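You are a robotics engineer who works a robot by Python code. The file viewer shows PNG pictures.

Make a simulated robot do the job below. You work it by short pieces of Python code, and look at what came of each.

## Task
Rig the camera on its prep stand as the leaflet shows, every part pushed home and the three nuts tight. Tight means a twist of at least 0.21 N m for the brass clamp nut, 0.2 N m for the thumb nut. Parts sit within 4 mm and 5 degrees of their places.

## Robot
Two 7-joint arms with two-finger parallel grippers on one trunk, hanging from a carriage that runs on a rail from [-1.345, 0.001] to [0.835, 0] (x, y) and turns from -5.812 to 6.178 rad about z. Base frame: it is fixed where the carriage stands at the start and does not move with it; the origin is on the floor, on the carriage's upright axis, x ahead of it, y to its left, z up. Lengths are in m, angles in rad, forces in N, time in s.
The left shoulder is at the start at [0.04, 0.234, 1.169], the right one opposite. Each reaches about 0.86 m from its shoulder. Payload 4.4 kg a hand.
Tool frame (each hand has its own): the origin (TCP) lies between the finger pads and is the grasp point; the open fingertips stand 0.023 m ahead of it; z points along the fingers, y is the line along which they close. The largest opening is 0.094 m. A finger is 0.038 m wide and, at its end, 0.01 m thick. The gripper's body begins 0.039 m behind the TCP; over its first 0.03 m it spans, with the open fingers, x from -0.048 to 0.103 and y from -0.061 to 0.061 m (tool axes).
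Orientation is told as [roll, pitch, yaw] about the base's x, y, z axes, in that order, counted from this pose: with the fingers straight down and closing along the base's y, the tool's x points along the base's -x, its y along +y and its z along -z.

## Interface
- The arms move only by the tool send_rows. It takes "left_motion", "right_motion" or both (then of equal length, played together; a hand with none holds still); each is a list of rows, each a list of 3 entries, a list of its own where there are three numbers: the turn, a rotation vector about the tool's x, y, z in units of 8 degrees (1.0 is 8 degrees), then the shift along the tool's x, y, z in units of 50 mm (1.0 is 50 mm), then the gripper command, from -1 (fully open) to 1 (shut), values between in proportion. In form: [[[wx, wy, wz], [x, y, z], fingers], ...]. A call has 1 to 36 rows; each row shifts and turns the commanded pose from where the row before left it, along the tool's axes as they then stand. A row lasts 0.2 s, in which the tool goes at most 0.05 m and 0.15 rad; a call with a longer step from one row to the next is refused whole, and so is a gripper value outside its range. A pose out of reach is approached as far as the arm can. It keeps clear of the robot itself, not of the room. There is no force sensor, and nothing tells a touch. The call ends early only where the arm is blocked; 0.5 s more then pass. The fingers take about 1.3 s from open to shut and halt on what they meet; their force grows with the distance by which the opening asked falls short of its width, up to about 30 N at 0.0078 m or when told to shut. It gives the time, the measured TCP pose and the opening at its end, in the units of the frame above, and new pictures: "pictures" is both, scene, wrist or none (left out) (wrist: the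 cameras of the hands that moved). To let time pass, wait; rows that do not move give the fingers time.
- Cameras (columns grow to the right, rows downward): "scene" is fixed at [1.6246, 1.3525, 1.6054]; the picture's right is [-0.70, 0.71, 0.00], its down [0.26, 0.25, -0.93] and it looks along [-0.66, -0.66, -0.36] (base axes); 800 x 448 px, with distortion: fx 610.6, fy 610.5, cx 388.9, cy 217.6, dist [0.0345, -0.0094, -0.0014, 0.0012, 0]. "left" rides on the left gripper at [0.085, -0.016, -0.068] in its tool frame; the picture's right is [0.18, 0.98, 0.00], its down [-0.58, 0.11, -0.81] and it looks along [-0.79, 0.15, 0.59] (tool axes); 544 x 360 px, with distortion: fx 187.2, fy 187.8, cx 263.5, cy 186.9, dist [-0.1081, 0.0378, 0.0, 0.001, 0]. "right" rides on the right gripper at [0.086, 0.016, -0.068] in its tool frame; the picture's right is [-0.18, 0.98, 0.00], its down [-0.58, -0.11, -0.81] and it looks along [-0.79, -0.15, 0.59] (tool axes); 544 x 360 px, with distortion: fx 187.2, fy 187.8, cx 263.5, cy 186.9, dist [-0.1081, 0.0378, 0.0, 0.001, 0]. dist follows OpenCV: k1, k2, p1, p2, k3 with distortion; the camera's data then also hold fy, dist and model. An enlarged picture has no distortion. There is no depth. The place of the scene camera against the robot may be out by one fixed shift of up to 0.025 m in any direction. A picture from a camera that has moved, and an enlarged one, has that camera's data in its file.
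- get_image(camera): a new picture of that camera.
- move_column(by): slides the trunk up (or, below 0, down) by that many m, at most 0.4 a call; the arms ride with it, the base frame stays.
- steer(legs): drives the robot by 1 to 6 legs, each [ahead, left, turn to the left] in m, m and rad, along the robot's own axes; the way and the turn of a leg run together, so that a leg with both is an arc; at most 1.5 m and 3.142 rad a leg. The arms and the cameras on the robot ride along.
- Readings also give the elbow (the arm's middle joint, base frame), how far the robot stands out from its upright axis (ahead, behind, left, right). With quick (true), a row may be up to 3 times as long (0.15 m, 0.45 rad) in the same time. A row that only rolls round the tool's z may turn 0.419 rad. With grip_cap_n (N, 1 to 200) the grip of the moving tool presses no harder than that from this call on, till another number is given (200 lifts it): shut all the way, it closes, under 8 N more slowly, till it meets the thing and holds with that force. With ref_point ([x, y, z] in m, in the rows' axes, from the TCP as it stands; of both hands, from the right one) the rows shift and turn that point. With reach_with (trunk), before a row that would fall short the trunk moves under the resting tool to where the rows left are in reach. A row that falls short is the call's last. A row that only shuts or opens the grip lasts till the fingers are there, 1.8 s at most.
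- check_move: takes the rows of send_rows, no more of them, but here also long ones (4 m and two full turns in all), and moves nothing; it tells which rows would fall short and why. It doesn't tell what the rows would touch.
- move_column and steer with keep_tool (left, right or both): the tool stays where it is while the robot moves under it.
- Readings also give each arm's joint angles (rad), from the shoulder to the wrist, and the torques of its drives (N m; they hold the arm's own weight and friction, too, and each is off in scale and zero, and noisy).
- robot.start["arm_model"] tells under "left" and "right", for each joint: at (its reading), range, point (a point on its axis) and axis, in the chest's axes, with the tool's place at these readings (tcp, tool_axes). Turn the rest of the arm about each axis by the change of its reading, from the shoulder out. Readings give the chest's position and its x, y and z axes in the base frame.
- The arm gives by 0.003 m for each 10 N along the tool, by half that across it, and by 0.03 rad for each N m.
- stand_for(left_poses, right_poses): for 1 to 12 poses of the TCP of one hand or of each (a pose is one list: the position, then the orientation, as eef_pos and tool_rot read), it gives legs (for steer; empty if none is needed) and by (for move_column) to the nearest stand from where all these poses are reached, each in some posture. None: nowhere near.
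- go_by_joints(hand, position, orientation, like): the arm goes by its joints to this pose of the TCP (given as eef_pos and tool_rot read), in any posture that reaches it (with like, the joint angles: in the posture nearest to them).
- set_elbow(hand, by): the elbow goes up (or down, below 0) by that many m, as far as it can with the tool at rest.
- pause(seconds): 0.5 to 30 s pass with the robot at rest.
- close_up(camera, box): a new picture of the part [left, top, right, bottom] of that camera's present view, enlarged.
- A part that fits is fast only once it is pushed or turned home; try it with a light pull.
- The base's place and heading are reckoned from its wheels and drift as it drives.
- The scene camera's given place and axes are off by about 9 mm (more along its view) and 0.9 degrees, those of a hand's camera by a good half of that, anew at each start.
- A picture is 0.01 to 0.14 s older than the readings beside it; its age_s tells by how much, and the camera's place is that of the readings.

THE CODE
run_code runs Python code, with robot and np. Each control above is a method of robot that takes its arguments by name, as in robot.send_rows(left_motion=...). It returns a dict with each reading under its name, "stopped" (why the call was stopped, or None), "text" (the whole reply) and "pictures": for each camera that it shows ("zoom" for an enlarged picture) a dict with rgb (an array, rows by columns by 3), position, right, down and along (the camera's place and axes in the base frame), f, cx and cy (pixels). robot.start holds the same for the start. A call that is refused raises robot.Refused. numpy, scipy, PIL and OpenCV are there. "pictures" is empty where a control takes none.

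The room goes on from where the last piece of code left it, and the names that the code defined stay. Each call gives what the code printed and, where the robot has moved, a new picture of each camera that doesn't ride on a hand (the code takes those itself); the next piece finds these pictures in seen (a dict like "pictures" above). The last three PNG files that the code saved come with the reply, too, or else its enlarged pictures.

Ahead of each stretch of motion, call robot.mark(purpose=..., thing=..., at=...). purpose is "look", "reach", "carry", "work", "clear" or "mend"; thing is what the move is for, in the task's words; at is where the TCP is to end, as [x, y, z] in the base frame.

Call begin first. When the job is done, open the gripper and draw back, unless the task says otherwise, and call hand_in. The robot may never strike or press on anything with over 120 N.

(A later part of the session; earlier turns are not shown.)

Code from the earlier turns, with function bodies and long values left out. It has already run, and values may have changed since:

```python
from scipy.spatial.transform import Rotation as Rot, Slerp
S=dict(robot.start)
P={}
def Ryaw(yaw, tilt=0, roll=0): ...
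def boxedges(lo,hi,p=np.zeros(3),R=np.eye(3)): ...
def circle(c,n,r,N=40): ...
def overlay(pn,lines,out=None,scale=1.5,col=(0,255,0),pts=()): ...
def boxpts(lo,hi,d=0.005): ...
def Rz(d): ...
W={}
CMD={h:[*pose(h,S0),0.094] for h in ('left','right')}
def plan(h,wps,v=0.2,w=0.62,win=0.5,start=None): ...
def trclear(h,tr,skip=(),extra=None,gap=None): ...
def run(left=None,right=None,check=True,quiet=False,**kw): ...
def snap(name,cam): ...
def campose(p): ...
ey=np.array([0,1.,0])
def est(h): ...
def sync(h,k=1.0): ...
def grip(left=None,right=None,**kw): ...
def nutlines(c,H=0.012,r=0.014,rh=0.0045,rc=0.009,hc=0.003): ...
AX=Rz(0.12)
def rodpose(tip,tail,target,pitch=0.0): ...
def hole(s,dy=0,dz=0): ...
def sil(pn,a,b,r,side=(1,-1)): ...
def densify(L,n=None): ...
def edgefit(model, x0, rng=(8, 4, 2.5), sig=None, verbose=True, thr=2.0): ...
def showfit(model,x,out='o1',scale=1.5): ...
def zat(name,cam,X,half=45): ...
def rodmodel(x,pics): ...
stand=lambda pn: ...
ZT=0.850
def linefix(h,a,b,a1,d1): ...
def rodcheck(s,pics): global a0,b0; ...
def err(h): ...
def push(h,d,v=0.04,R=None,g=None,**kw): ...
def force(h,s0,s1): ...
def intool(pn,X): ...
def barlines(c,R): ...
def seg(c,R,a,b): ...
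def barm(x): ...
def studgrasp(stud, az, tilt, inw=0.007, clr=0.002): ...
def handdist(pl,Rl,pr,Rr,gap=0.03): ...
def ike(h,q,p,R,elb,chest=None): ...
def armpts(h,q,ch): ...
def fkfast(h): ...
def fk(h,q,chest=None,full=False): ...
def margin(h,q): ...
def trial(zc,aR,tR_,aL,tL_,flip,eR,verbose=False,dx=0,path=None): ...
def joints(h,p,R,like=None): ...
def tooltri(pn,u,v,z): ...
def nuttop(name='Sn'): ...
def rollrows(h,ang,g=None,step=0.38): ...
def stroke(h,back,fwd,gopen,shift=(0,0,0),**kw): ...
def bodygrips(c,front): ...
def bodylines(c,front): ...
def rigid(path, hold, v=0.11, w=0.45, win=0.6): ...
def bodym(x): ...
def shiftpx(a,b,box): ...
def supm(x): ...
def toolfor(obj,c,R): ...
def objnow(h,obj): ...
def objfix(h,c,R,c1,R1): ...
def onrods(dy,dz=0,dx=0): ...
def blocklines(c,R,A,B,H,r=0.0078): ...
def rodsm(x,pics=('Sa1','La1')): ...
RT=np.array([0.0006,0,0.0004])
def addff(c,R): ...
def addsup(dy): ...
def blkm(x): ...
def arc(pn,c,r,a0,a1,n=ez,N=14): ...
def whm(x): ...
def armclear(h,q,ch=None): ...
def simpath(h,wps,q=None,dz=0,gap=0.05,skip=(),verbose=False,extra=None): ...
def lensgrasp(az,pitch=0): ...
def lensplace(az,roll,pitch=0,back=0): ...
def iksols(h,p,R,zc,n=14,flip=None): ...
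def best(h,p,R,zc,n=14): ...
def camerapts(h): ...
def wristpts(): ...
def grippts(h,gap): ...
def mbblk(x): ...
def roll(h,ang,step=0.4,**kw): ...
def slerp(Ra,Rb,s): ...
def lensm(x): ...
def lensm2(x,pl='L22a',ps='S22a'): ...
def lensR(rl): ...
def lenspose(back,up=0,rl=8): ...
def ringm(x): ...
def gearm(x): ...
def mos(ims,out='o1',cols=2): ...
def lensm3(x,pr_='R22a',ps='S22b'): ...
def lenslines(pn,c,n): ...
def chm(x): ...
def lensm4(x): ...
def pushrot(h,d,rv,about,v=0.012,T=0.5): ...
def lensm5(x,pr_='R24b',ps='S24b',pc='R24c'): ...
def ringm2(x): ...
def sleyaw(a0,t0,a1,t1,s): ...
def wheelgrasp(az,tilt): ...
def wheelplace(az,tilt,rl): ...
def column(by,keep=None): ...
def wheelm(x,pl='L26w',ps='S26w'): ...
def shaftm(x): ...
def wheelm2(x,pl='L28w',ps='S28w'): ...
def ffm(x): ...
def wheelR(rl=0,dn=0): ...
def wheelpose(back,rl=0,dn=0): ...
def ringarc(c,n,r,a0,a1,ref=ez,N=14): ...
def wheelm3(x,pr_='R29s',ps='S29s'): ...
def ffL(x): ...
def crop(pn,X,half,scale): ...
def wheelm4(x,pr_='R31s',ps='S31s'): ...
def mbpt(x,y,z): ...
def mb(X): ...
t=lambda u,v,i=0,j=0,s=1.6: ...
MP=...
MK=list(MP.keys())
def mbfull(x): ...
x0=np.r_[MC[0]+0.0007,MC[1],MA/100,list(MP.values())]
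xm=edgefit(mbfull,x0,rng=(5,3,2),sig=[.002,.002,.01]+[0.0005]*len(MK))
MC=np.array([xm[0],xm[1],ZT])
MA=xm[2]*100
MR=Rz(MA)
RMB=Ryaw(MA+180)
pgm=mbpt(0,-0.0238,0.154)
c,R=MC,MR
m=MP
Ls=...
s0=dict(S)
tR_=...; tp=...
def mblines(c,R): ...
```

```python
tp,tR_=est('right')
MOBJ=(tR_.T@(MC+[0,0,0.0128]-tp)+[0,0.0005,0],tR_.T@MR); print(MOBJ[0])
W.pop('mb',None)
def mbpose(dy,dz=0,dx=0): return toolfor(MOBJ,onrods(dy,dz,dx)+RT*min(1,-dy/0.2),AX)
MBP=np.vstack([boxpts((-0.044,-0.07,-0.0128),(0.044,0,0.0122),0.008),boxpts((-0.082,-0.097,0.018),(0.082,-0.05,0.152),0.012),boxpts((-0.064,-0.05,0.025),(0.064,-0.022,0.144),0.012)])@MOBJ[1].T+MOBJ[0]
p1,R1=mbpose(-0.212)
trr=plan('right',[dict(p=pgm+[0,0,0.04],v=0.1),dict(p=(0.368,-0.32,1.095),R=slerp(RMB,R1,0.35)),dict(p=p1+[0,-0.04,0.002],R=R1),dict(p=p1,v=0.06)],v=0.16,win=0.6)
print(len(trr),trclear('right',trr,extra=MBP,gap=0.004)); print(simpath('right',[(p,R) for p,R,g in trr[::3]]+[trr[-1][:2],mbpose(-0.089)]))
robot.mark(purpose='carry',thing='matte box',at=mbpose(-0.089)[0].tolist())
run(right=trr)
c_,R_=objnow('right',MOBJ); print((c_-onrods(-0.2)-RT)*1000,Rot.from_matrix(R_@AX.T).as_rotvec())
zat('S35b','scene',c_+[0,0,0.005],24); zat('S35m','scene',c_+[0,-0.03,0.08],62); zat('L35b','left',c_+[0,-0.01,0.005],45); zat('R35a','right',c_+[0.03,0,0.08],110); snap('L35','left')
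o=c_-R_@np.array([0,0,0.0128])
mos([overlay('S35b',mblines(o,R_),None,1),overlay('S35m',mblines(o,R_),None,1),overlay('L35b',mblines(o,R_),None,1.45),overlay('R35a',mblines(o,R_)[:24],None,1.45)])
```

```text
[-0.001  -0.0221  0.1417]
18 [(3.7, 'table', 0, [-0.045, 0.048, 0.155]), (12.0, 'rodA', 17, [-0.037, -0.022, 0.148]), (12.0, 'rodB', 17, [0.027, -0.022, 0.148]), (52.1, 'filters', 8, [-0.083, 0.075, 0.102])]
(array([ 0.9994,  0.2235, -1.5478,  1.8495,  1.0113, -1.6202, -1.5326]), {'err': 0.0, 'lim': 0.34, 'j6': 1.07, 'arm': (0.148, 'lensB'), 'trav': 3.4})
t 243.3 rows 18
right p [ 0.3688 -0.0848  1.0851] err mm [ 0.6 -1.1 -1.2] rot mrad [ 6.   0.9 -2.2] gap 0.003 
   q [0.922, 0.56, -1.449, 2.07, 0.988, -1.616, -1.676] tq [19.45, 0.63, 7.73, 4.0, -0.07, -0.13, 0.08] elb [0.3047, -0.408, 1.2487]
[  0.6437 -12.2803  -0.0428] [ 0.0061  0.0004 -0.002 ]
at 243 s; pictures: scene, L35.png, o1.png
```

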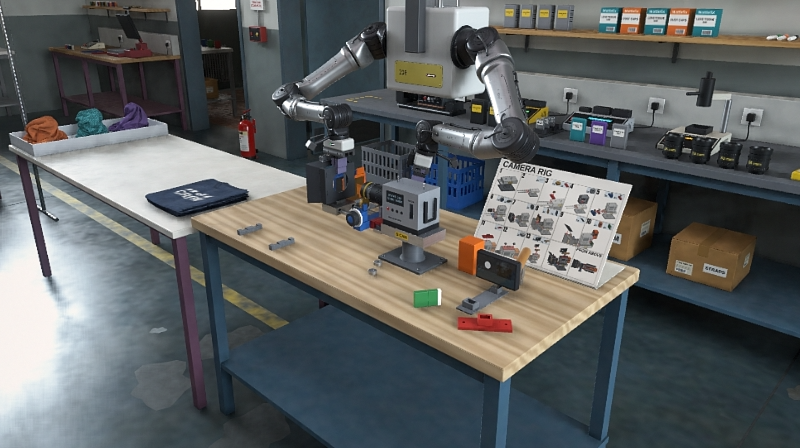

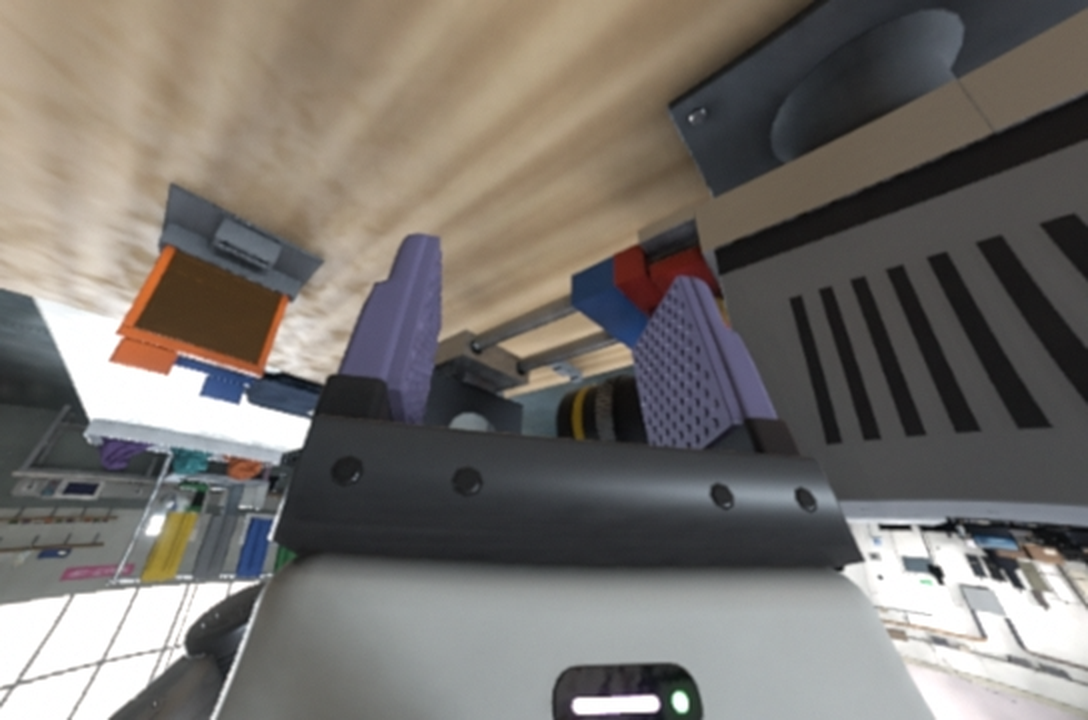

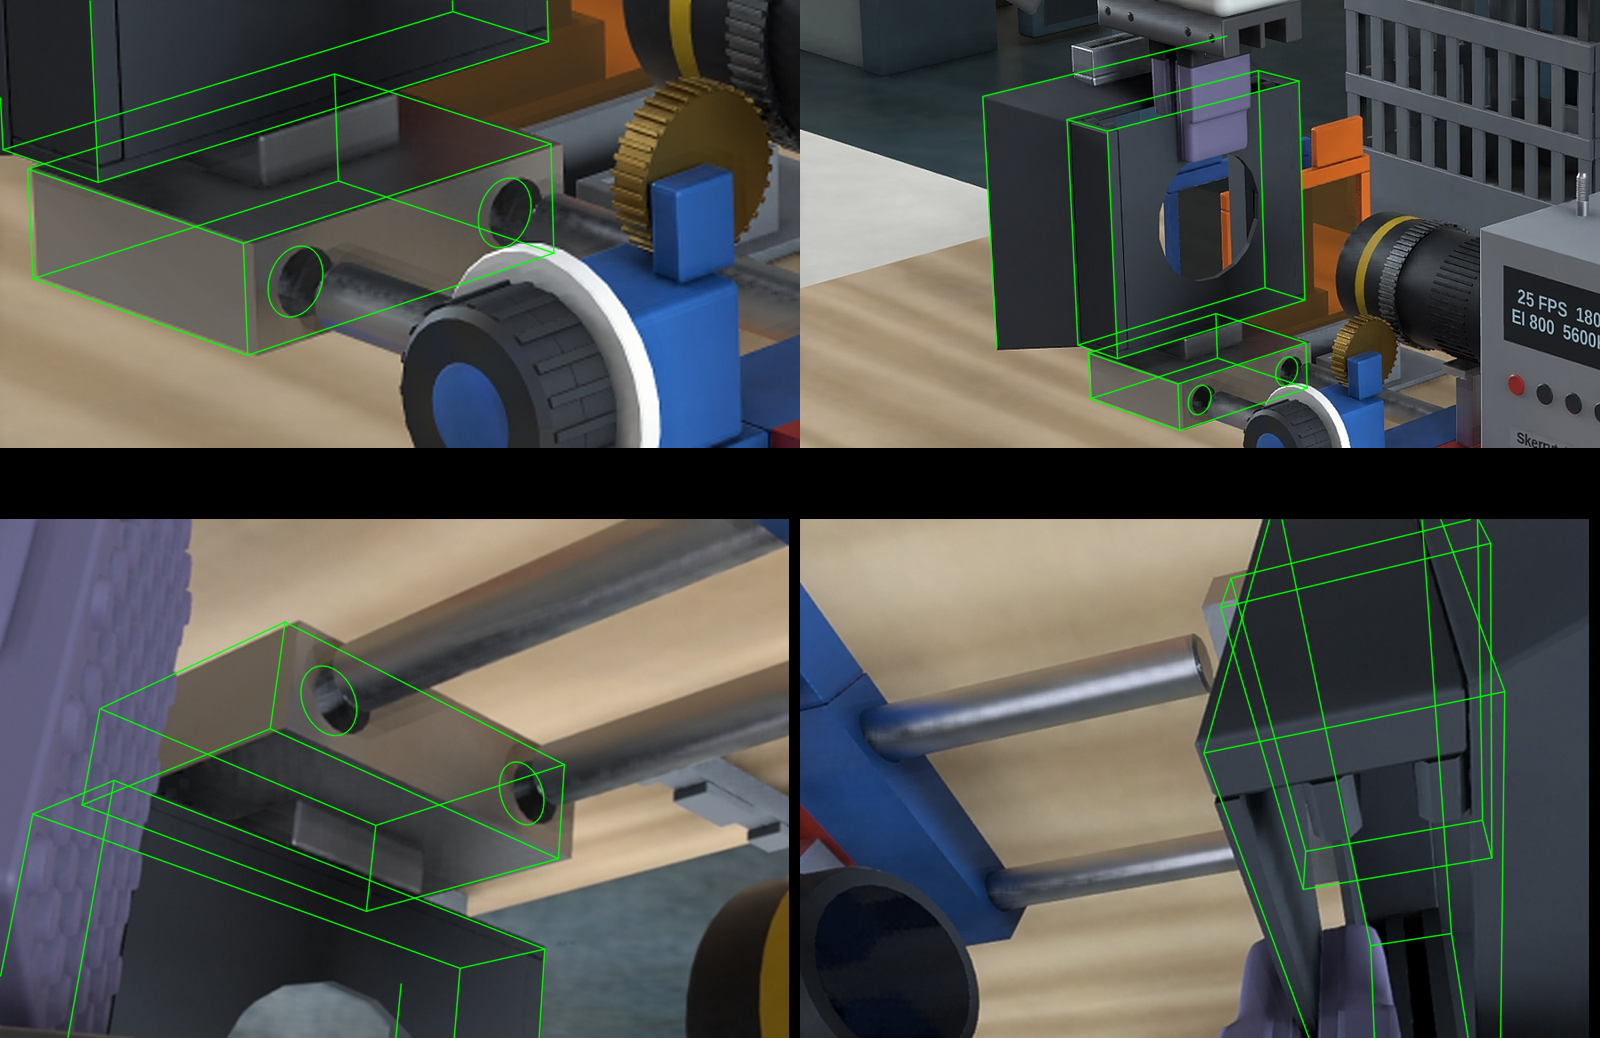

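```python
zat('L35r','left',onrods(-0.15),70); zat('S35r','scene',onrods(-0.17),24)
# new frame: origin between the hole mouths; dyb = extra rear length of block
def mbfit(x,base,pics,yb=None):
    c0,Rb=base; c=c0+x[:3]; R=Rot.from_rotvec(x[3:6]).as_matrix()@Rb; d=x[6] if yb is None else yb
    sb,sm,lb,ra=pics; g=lambda pn,a,b:(pn,seg(c,R,a,b)); o=[]; z0,z1=-0.0125,0.0125
    yr=-0.0221-d; fw=0.064; zb=0.0384-0.0128; zt=0.157-0.0128; hy=-0.0967-d; hz=0.1644-0.0128; hb=0.031-0.0128; hw=0.082; bd=-0.07-d
    if sb: o+=[g(sb,(0.044,-0.003,z0),(0.044,bd+.003,z0)),g(sb,(0.044,-0.003,z1),(0.044,-0.05,z1)),g(sb,(0.044,0,z0+.002),(0.044,0,z1-.002)),g(sb,(0.042,0,z1),(-0.042,0,z1)),g(sb,(0.042,0,z0),(0.03,0,z0)),g(sb,(-0.044,0,z1-.001),(-0.044,0,z1-.008))]
    if sm: o+=[g(sm,(hw,hy,hb+.005),(hw,hy,hz-.005)),g(sm,(hw-.004,hy,hz),(0.04,hy,hz)),g(sm,(-fw,yr,zt-.003),(-fw,yr,zb+.003))]
    if lb: o+=[g(lb,(-0.044,-0.003,z0),(-0.044,-0.035,z0)),g(lb,(-0.044,-0.003,z1),(-0.044,-0.04,z1)),g(lb,(-0.042,0,z1),(0.042,0,z1)),g(lb,(-0.044,0,z0+.002),(-0.044,0,z1-.002)),g(lb,(0.044,0,z1-.001),(0.044,0,z1-.010)),g(lb,(0.0,0,z0),(0.02,0,z0)),g(lb,(fw,yr,zb+.003),(fw,yr,zb+.05))]
    if ra: o+=[g(ra,(fw,yr,zt-.003),(fw,yr,zb+.02)),g(ra,(0.055,yr,zt),(0.025,yr,zt)),g(ra,(0.044,0,z0+.002),(0.044,0,z1-.002)),g(ra,(0.042,0,z1),(0.030,0,z1)),g(ra,(0.044,-0.001,z0),(0.044,-0.008,z0))]
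    return o
base=(c_+R_@np.array([0,0.003,0]),R_); pics=('S35b','S35m','L35b','R35a')
f1=lambda x:mbfit(x,base,pics)
xb=edgefit(f1,[0,0,0,0,0,0,0.003],rng=(6,3,2),sig=[.002,.002,.002,.01,.01,.01,.002]); showfit(f1,xb,'o1',1.1)
cM=base[0]+xb[:3]; RM=Rot.from_rotvec(xb[3:6]).as_matrix()@R_
print('mouth rel tails',(cM-onrods(-0.2)-RT)*1000,Rot.from_matrix(RM@AX.T).as_rotvec())
def rods2(x,pics=('L35r','R35a','S35r')):
    o=[]
    for s,k in ((-1,0),(1,4)):
        a=hole(s,-0.095,0)+[x[k],0,x[k+1]]; b=hole(s,-0.2,0)+[x[k+2],0,x[k+3]]; pt=lambda f:a+(b-a)*f
        for L in sil(pics[0],pt(0.05),pt(0.7),0.0075): o.append((pics[0],L))
        for L in sil(pics[1],pt(0.1),pt(0.95 if s>0 else 0.8),0.0075): o.append((pics[1],L))
        if s>0: o.append((pics[2],sil(pics[2],pt(0.78),pt(0.88),0.0075)[0])); o.append((pics[2],sil(pics[2],pt(0.78),pt(0.88),0.0075)[1]))
    return o
xrd=edgefit(rods2,[0.0003,0,0.0006,0.0004]*2,rng=(5,3,2),sig=[.0005]*8); showfit(rods2,xrd,'o2',1.1)
```

```text
fit [ 0.0005  0.0011  0.0007  0.0033  0.0021 -0.003   0.0027] med|r| [0.5, 0.5, 0.5, 0.2, 0.3, 0.2, 0.5, 0.5, 0.8, 0.7, 0.5, 0.5, 0.2, 0.2, 0.5, 1.8, 0.5, 0.2, 2.3, 1.6, 1.9]
mouth rel tails [ 1.1801 -8.1718  0.6776] [ 0.0094  0.0025 -0.005 ]
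fit [ 0.0001 -0.0012 -0.0003 -0.0013  0.0001 -0.0017  0.0002  0.0004] med|r| [0.0, 0.0, 0.2, 0.3, 0.6, 0.5, 0.3, 0.0, 0.2, 0.3]
at 243 s; pictures: o1.png, o2.png
```

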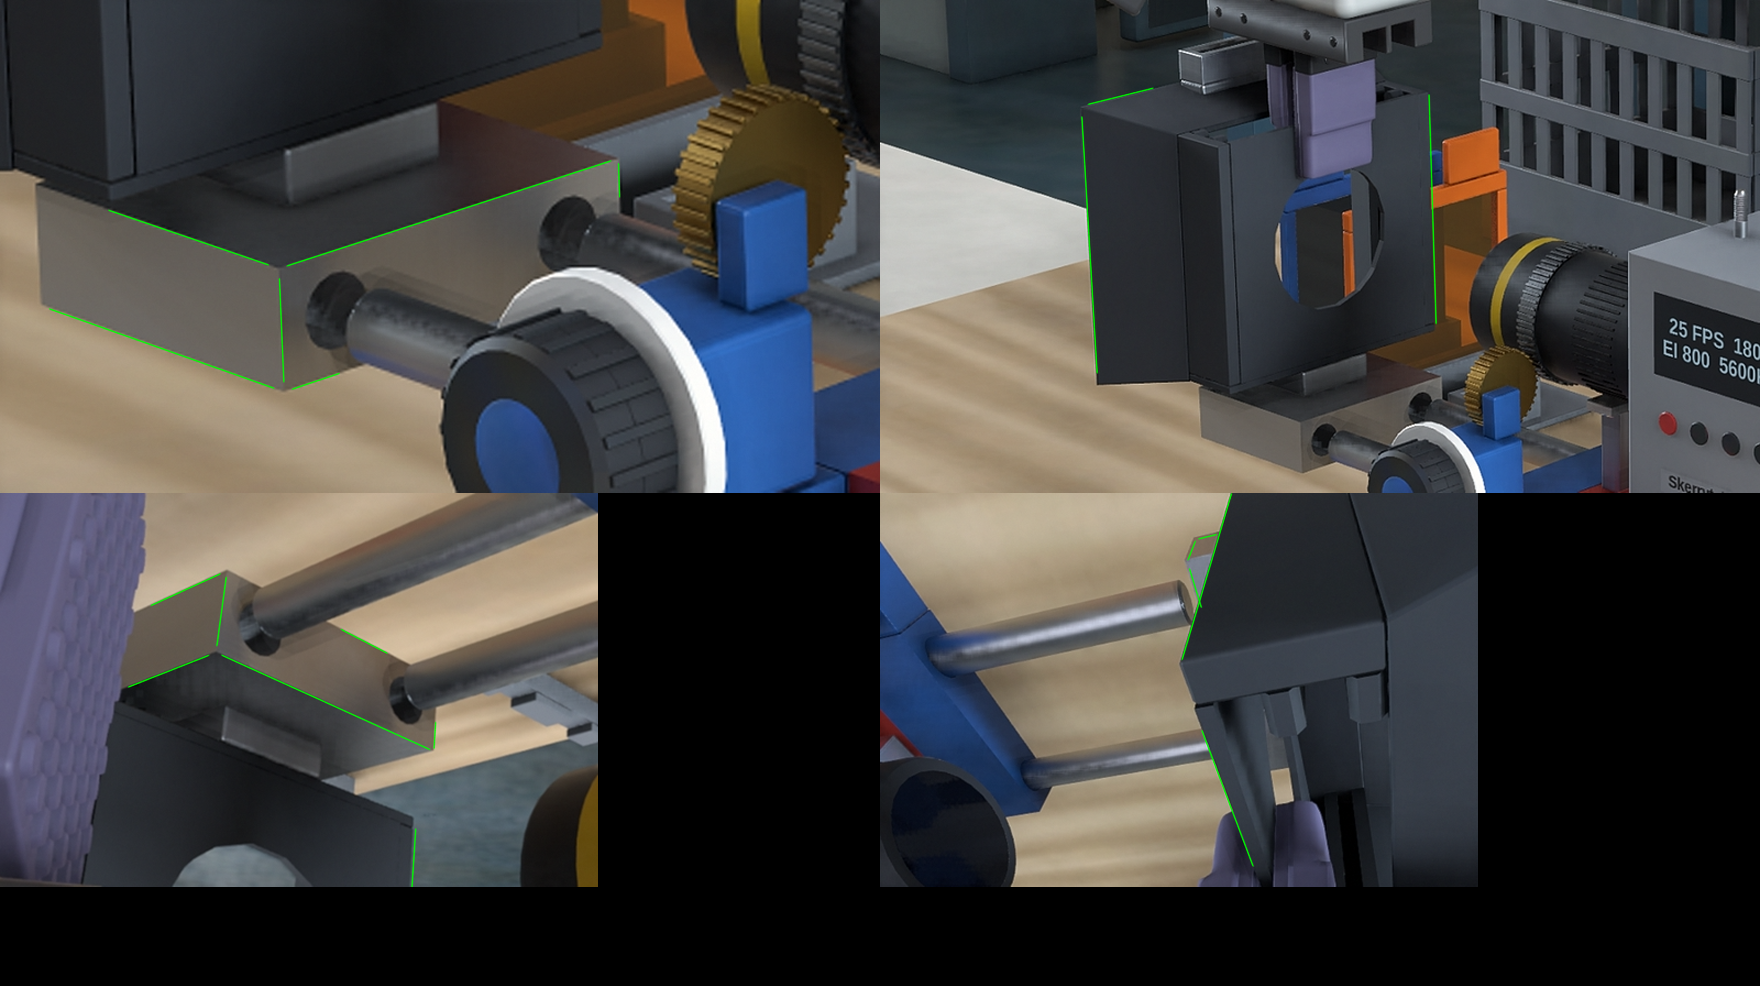

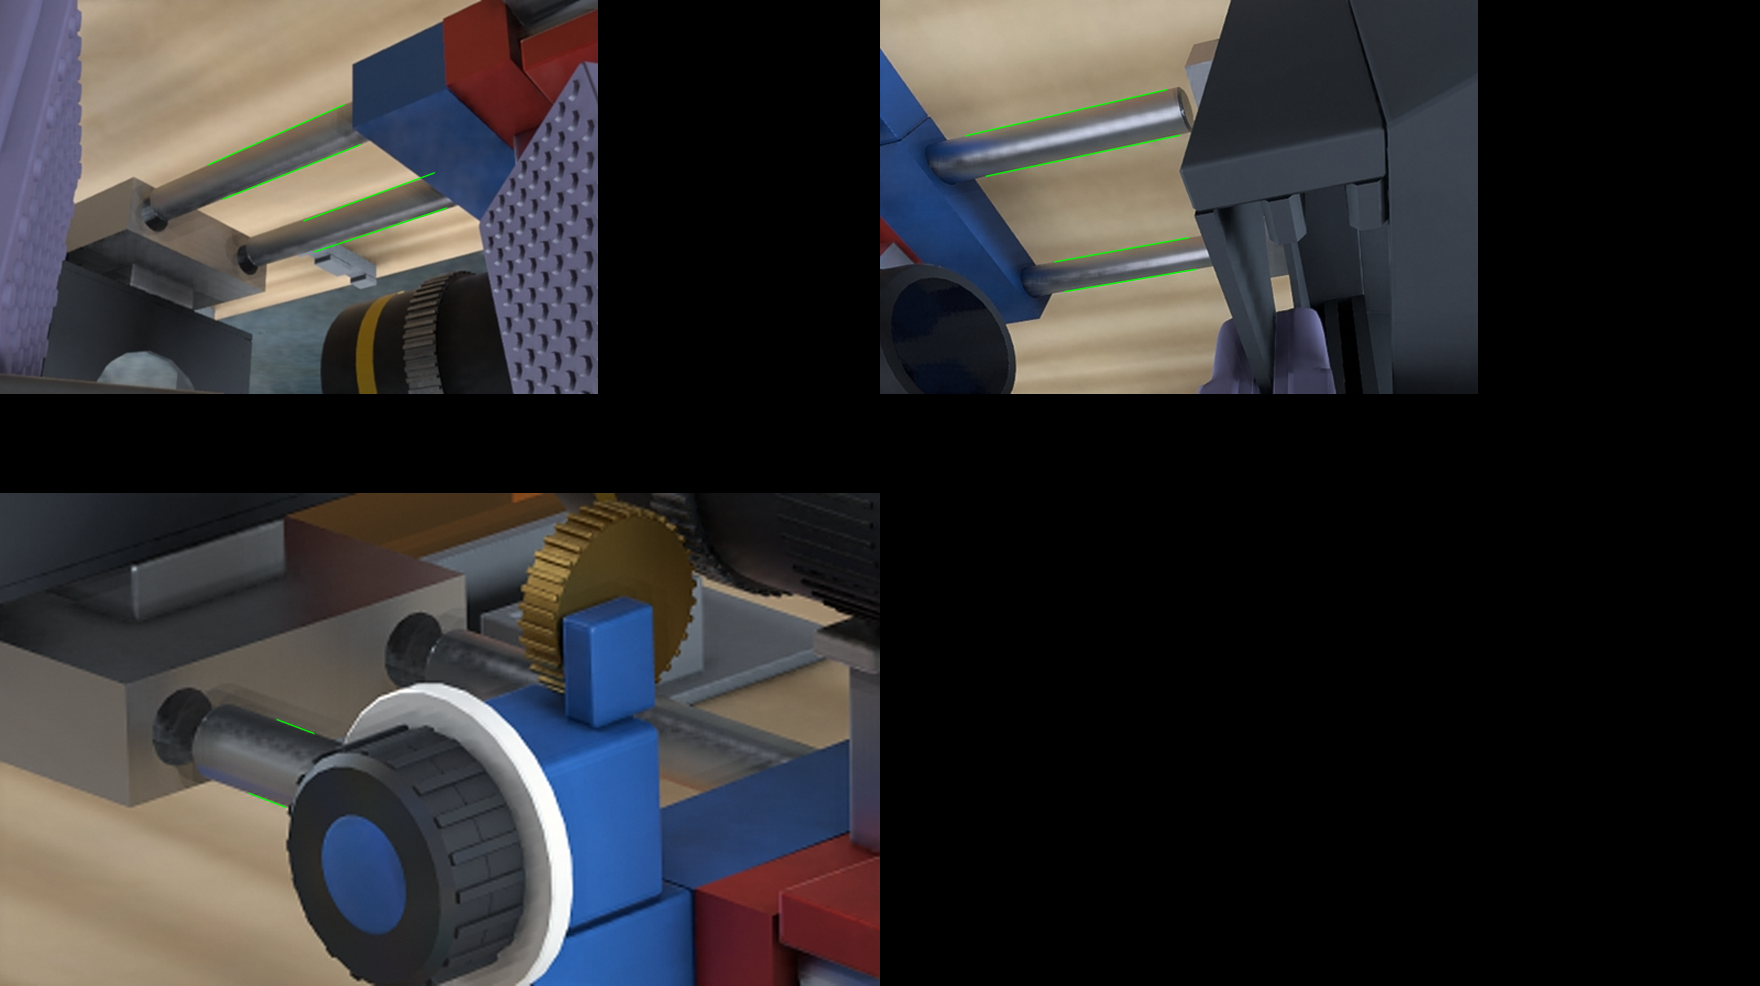

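```python
hA=cM+RM@np.array([-0.03,0,0]); hB=cM+RM@np.array([0.03,0,0])
zat('S36a','scene',hB+[0,0.012,0],10); zat('S36b','scene',hA+[0,0.012,0],10); zat('L36a','left',hA+[0,0.01,0],18); zat('L36b','left',hB+[0,0.01,0],18); zat('R36a','right',hB+[0,0.012,0],28)
def ov(pn,h,s):
    t_=hole(s,-0.2,0)+RT
    return overlay(pn,[circle(h,RM@ey,0.0078)]+sil(pn,t_,t_+AX@ey*0.04,0.0075)+[circle(t_+AX@ey*0.001,AX@ey,0.0075)],None,1 if pn[0]=='S' else 1.25)
mos([ov('S36a',hB,1),ov('S36b',hA,-1),ov('L36a',hA,-1),ov('L36b',hB,1),ov('R36a',hB,1)])
print(hole(1,-0.2,0)-hole(-1,-0.2,0))
```

```text
[0.06   0.0001 0.    ]
at 243 s; pictures: o1.png
```

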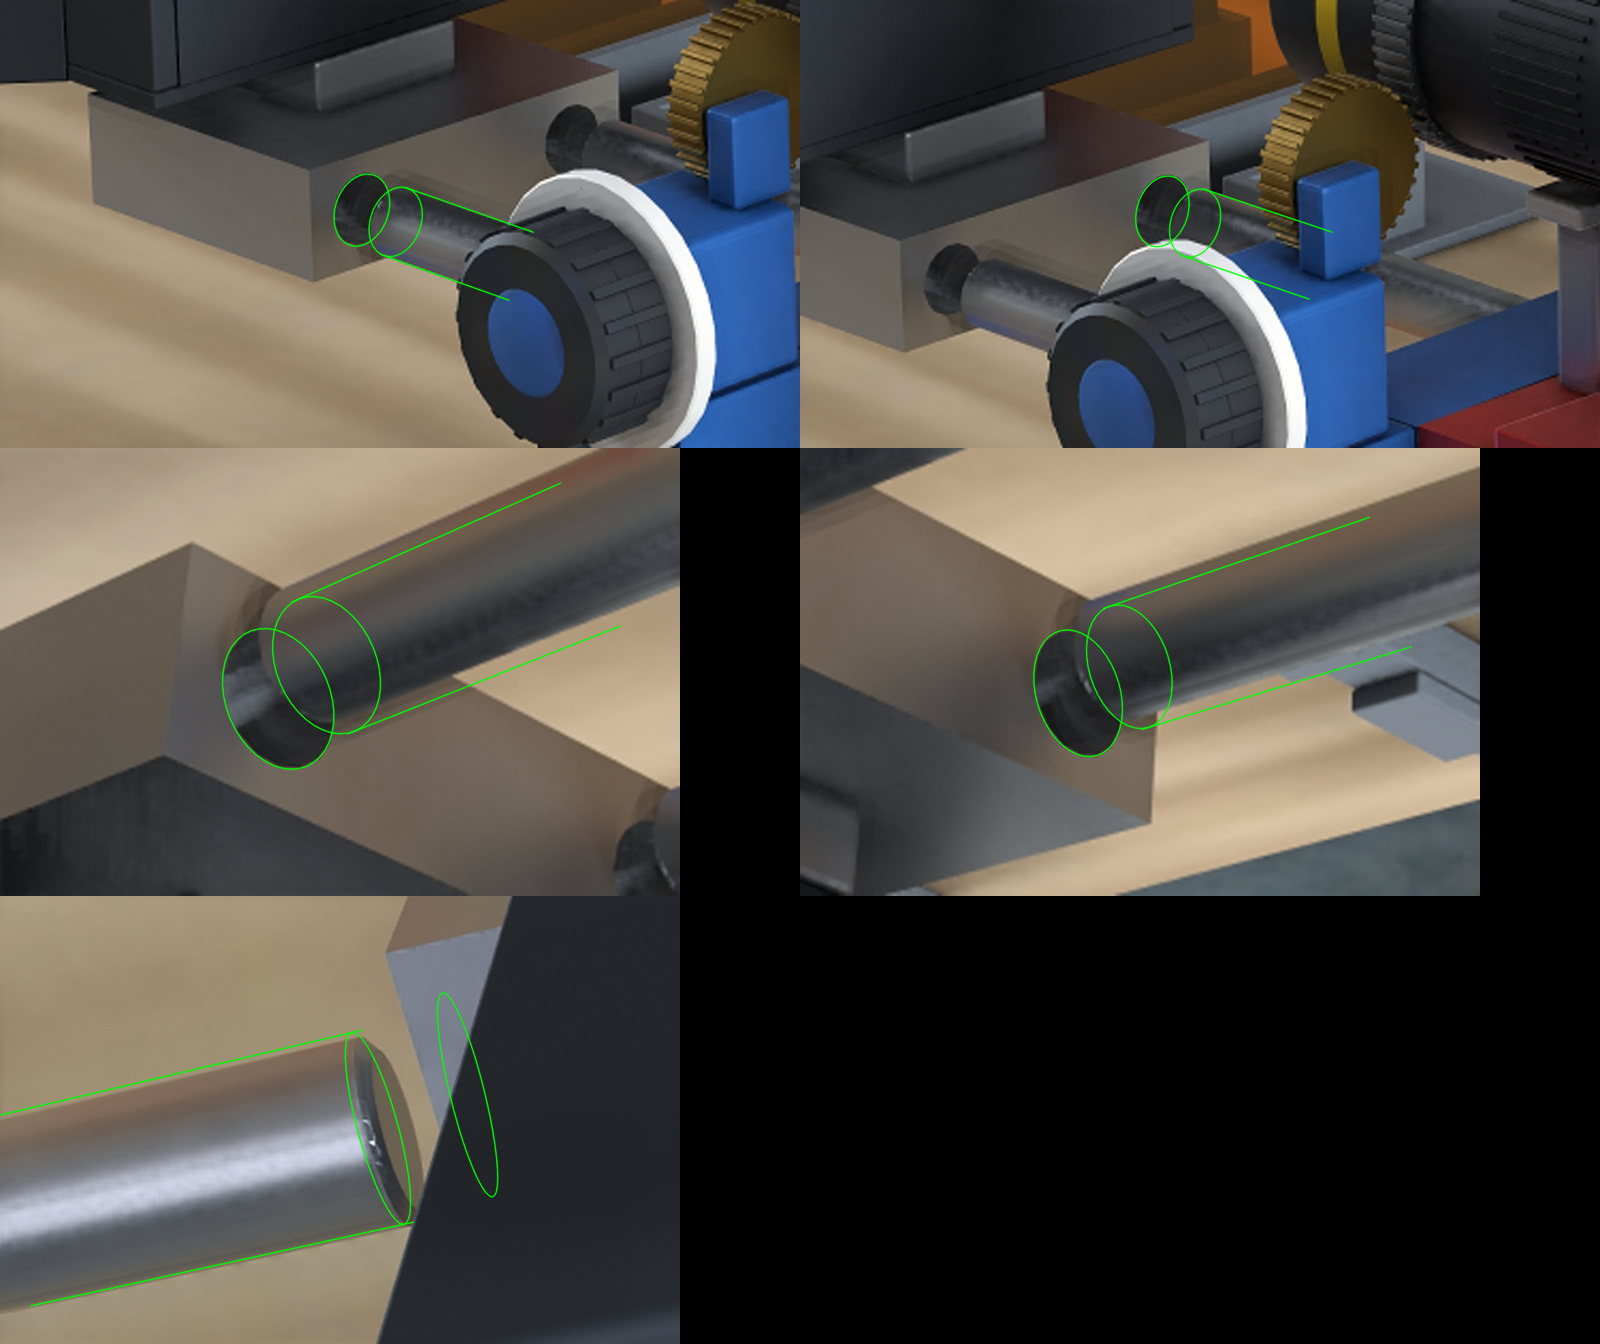

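```python
def tails(x):
    o=[]
    for s,k,ps in ((-1,0,('L36a','S36b')),(1,2,('L36b','S36a','R36a'))):
        b=hole(s,-0.2,0)+[x[k],0,x[k+1]]; a=hole(s,-0.02,0); d=(a-b)/np.linalg.norm(a-b)
        for pn in ps:
            Ls=sil(pn,b+d*0.004,b+d*(0.02 if pn[0]=='S' else 0.035),0.0075)
            if pn=='S36b': Ls=[max(Ls,key=lambda L:L[0,2])]
            for L in Ls: o.append((pn,L))
    return o
xt=edgefit(tails,[0.0005,-0.0007,0.0005,-0.0005],rng=(8,4,2.5),sig=[.001]*4); showfit(tails,xt,'o1',1.0)
for pn in ('L36a','L36b','S36a','S36b','R36a'):
    f=lambda x:[t_ for t_ in tails(xt+np.r_[x,x]) if t_[0]==pn]
    print(pn,end=' '); edgefit(f,[0,0],rng=(5,3),sig=[.0005,.0005])
print('holes',(hA-hole(-1,-0.2,0))*1000,(hB-hole(1,-0.2,0))*1000)
```

```text
fit [-0.0011 -0.0004 -0.0008 -0.0005] med|r| [0.2, 0.3, 0.0, 0.2, 0.3, 0.3, 0.1, None, 2.9]
L36a fit [ 0.0005 -0.0004] med|r| [0.2, 0.3]
L36b fit [ 0.0002 -0.0002] med|r| [0.2, 0.3]
S36a fit [-0. -0.] med|r| [0.2, 0.3]
S36b fit [-0.  0.] med|r| [0.0]
R36a fit [ 0.0004 -0.0013] med|r| [0.2, 0.3]
holes [ 1.7803 -8.0229  1.1526] [ 1.78   -8.3207  1.0027]
at 243 s; pictures: o1.png
```

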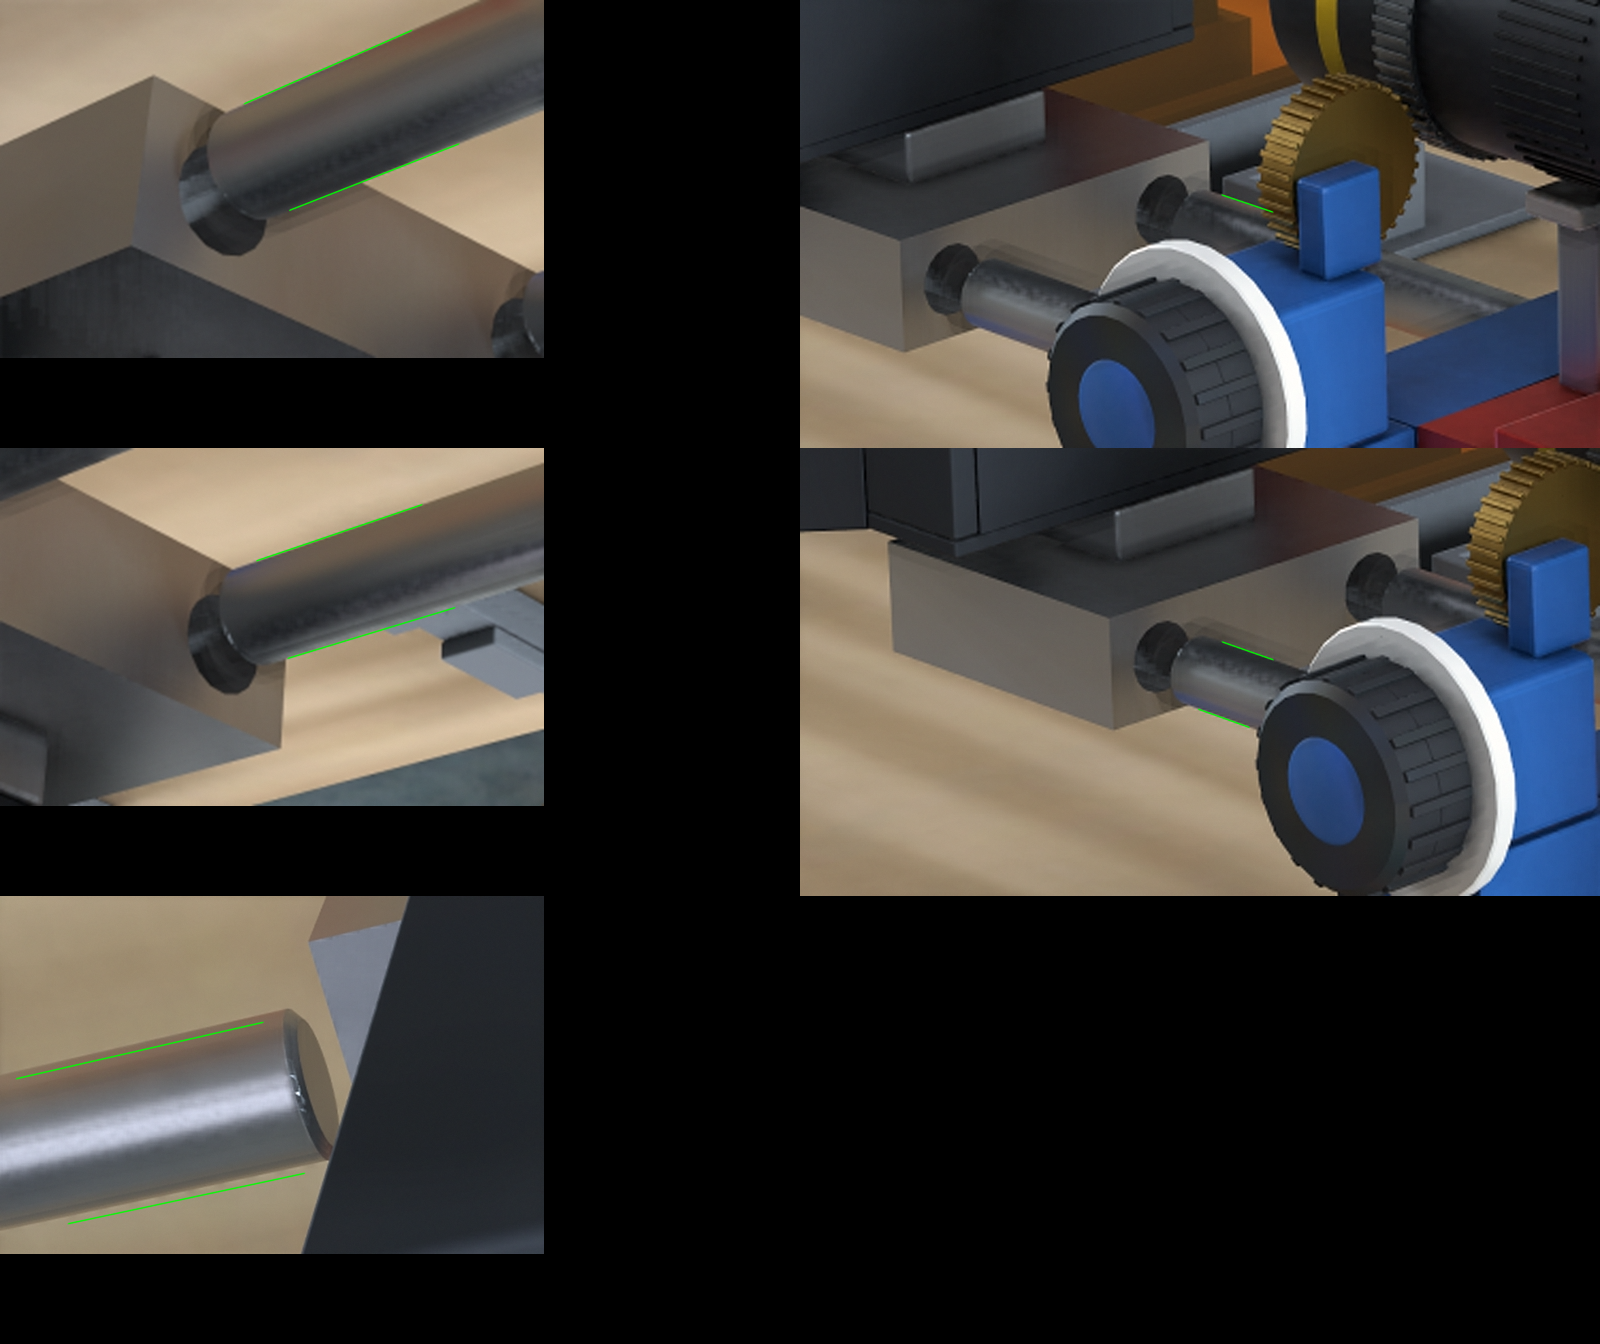

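```python
def perp(pn,X,axis):
    C,_=campose(P[pn]); w=(X-C)/np.linalg.norm(X-C); n=np.cross(w,axis); return n/np.linalg.norm(n)
rowsA=[];rowsb=[]
for pn,s,h in (('L36a',-1,hA),('L36b',1,hB),('S36a',1,hB),('S36b',-1,hA),('R36a',1,hB)):
    n=perp(pn,h,AX@ey); b0_=hole(s,-0.2,0)+[0,0,-0.0005]; a0_=hole(s,-0.02,0)
    def fr(x):
        b=b0_+n*x[0]; d=(a0_-b)/np.linalg.norm(a0_-b); Ls=sil(pn,b+d*0.004,b+d*(0.02 if pn[0]=='S' else 0.03),0.0075)
        if pn=='S36b': Ls=[max(Ls,key=lambda L:L[0,2])]
        return [(pn,L) for L in Ls]
    r_=edgefit(fr,[0.0],rng=(12,5,2.5),verbose=False)
    if pn[0]=='R':
        fh=lambda x:[(pn,seg(cM+n*x[0]+[0,x[1],0],RM,(0.044,-0.001,0.0125),(0.044,-0.007,0.0125))),(pn,seg(cM+n*x[0]+[0,x[1],0],RM,(0.042,0,0.0125),(0.033,0,0.0125)))]
    else:
        fh=lambda x:[(pn,ringarc(h+n*x[0]+[0,x[1],0],RM@ey,0.0078,*( (-20,170) if pn[0]=='S' else (-130,60))))]
    h_=edgefit(fh,[0.0,0.0],rng=(10,5,2.5),verbose=False)
    d=((b0_+n*r_[0])-(h+n*h_[0]))@n; rowsA.append(n[[0,2]]); rowsb.append(d); print(pn,np.round(n,2),r_*1000,h_*1000,round(d*1000,2))
    globals()['_ov'+pn]=overlay(pn,[L for _,L in fr(r_)+fh(h_)],None,1)
sol=np.linalg.lstsq(np.array(rowsA),np.array(rowsb),rcond=None)[0]; print(sol*1000,(np.array(rowsA)@sol-rowsb)*1000)
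mos([_ovL36a,_ovL36b,_ovR36a,_ovS36a,_ovS36b],cols=3)
```

```text
L36a [0.63 0.   0.78] [-0.6529] [-0.0776  0.2253] -2.97
L36b [0.52 0.   0.85] [-0.416] [-0.0352  0.2006] -2.58
S36a [ 0.48  0.   -0.88] [-0.4201] [-0.269  -0.0716] 0.32
S36b [ 0.46  0.   -0.89] [-0.5995] [-0.2924  0.0022] 0.34
R36a [ 0.96  0.   -0.28] [0.0297] [0.5819 0.6958] -1.82
[-2.4243 -1.6825] [ 0.137  -0.1186 -0.0102  0.0267 -0.0328]
at 243 s; pictures: none, as the robot has not moved
```

```python
tp,tR_=est('right')
# re-anchor the object so that 'on axis' means the measured rod line
TAIL=onrods(-0.2)+[-0.0006,0,-0.0006]; RD=onrods(-0.02)-TAIL; RD/=np.linalg.norm(RD)
RRod=Rot.from_rotvec([0.003,0.002,-0.003]).as_matrix()@AX
cTrue=TAIL+[0.00242,-0.0082,0.00168]
MOBJ=(tR_.T@(cTrue-tp),tR_.T@RM)
def mbstate():
    c,R=objnow('right',MOBJ); d=c-TAIL; a=d@RD; e=d-a*RD
    print('in %.1f mm  off x %.1f z %.1f'%(a*1000,e[0]*1000,e[2]*1000),'rot',np.round(Rot.from_matrix(R@RRod.T).as_rotvec()*1000,1),'lag',np.round(err('right'),1),'F',force('right',s0,S)); return c,R,a
robot.mark(purpose='work',thing='matte box',at=mbpose(-0.089)[0].tolist())
s0=dict(S)
pa,Ra=objfix('right',cTrue,RM,TAIL-RD*0.006,RRod)
run(right=plan('right',[dict(p=pa,R=Ra,T=0.5),dict(p=pa+RD*0.004,v=0.015)],win=0.3),quiet=True)
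c_,R_,a_=mbstate()
```

```text
in -3.2 mm  off x -1.0 z 0.5 rot [-3.6  0.9 -1.9] lag [-0.2 -1.8  0.4] F [ 0.9 -0.2 -0.8  0.1  0.2  0. ]
at 245 s; pictures: scene
```

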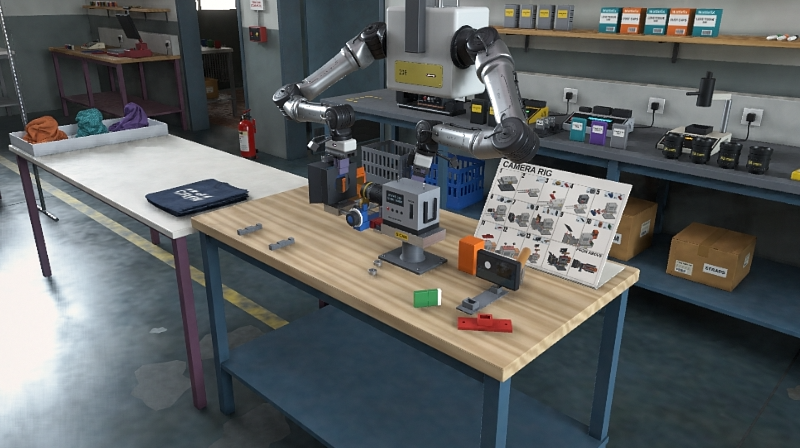

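```python
DB=0.0027
def mbvis(tag,c,R):
    zat('S%sb'%tag,'scene',c+[0,-0.01,0.005],24); zat('S%sm'%tag,'scene',c+[0,-0.03,0.08],62); zat('L%sb'%tag,'left',c+[0,-0.01,0.005],45)
    pics=('S%sb'%tag,'S%sm'%tag,'L%sb'%tag,None); f=lambda x:mbfit(x,(c,R),pics,DB)
    x=edgefit(f,np.zeros(6),rng=(6,3,2),sig=[.002,.002,.002,.01,.01,.01],verbose=False); showfit(f,x,'o1',1.0)
    return c+x[:3],Rot.from_rotvec(x[3:6]).as_matrix()@R
f=lambda x:mbfit(x,(cM,RM),('S35b','S35m','L35b',None),DB)
x=edgefit(f,np.zeros(6),rng=(4,3,2),sig=[.002,.002,.002,.01,.01,.01]); cV0=cM+x[:3]; RV0=Rot.from_rotvec(x[3:6]).as_matrix()@RM
VOFF=cTrue-cV0
def mbv(tag):
    c,R=objnow('right',MOBJ); cv,Rv=mbvis(tag,c-VOFF,R); cv=cv+VOFF; d=cv-TAIL; a=d@RD; e=d-a*RD
    print('VIS in %.1f mm  off x %.1f z %.1f'%(a*1000,e[0]*1000,e[2]*1000),'rot',np.round(Rot.from_matrix(Rv@RRod.T).as_rotvec()*1000,1)); return cv,Rv,a
cv,Rv,a_=mbv('37')
```

```text
fit [-0.0001 -0.0001 -0.      0.0049 -0.0014 -0.0026] med|r| [0.6, 0.5, 0.2, 0.2, 0.0, 0.2, 0.5, 0.3, 0.8, 0.2, 0.2, 0.7, 0.2, 0.1, 0.5, 0.8]
VIS in -3.1 mm  off x -0.6 z -0.1 rot [ 1.1 -1.3 -3.2]
at 245 s; pictures: o1.png
```

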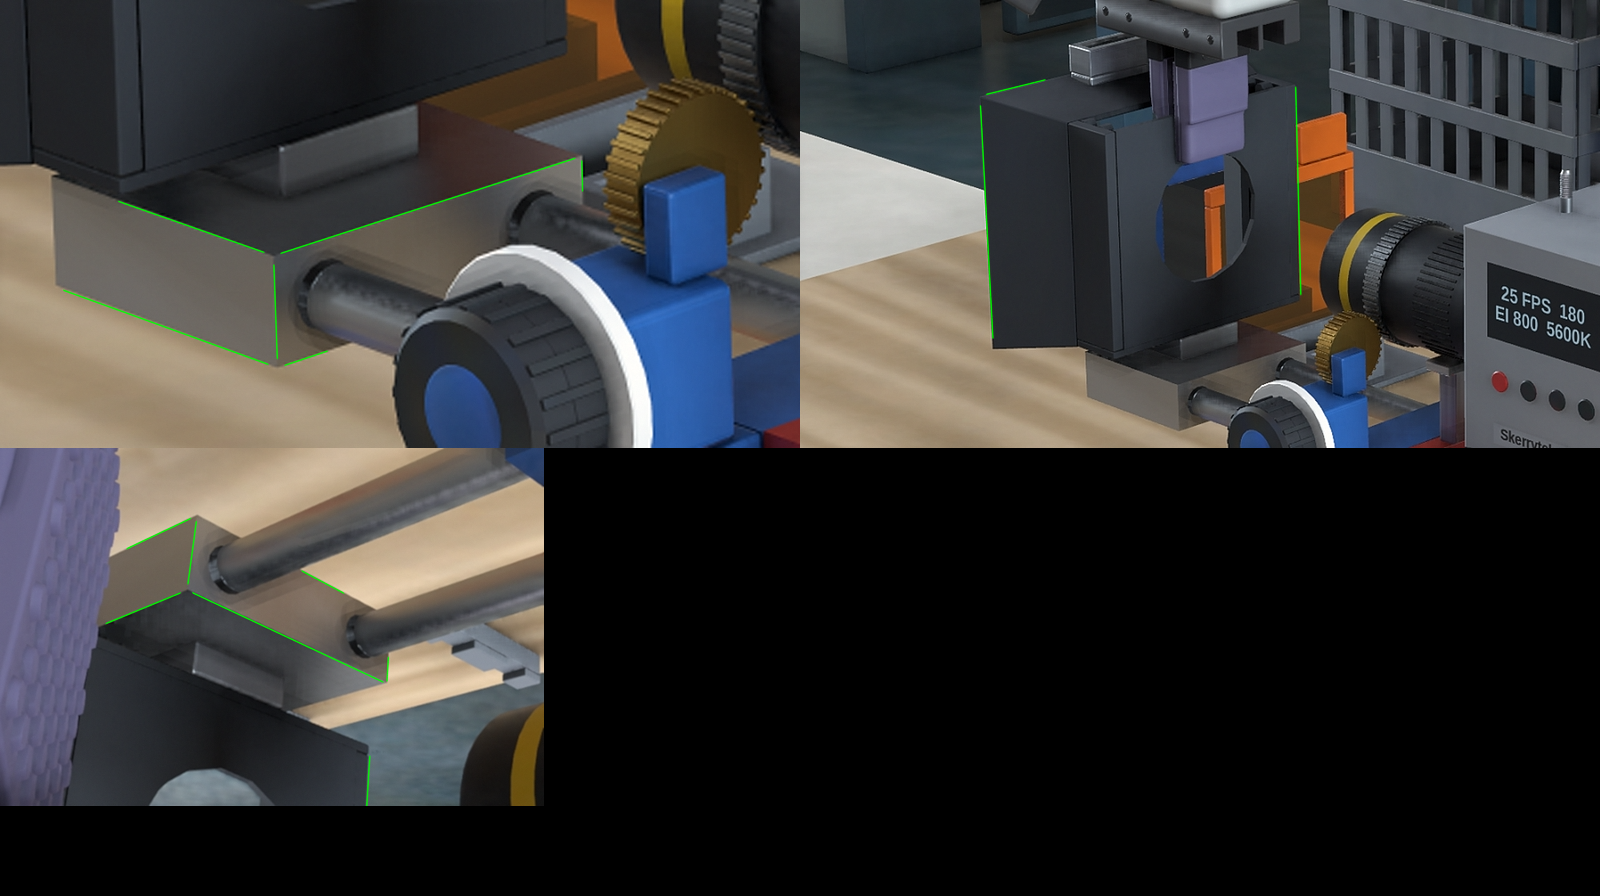

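```python
p,R,g=CMD['right']; Q=Rot.from_rotvec([0,0,0.002]).as_matrix()
pa=cv+Q@(p-cv)+[0.0005,0,0]+RD*0.001
run(right=plan('right',[dict(p=pa,R=Q@R,T=0.2),dict(p=pa+RD*0.017,v=0.02)],win=0.3),quiet=True)
mbstate(); cv,Rv,a_=mbv('38')
```

```text
in 16.0 mm  off x 0.2 z 1.5 rot [-2.3  1.  -0.8] lag [ 0.4 -0.8  1.4] F [ 1.  -0.1  0.9  0.   0.3  0.1]
VIS in 15.5 mm  off x 0.3 z 0.0 rot [ 0.4  0.4 -6.6]
at 246 s; pictures: scene, o1.png
```

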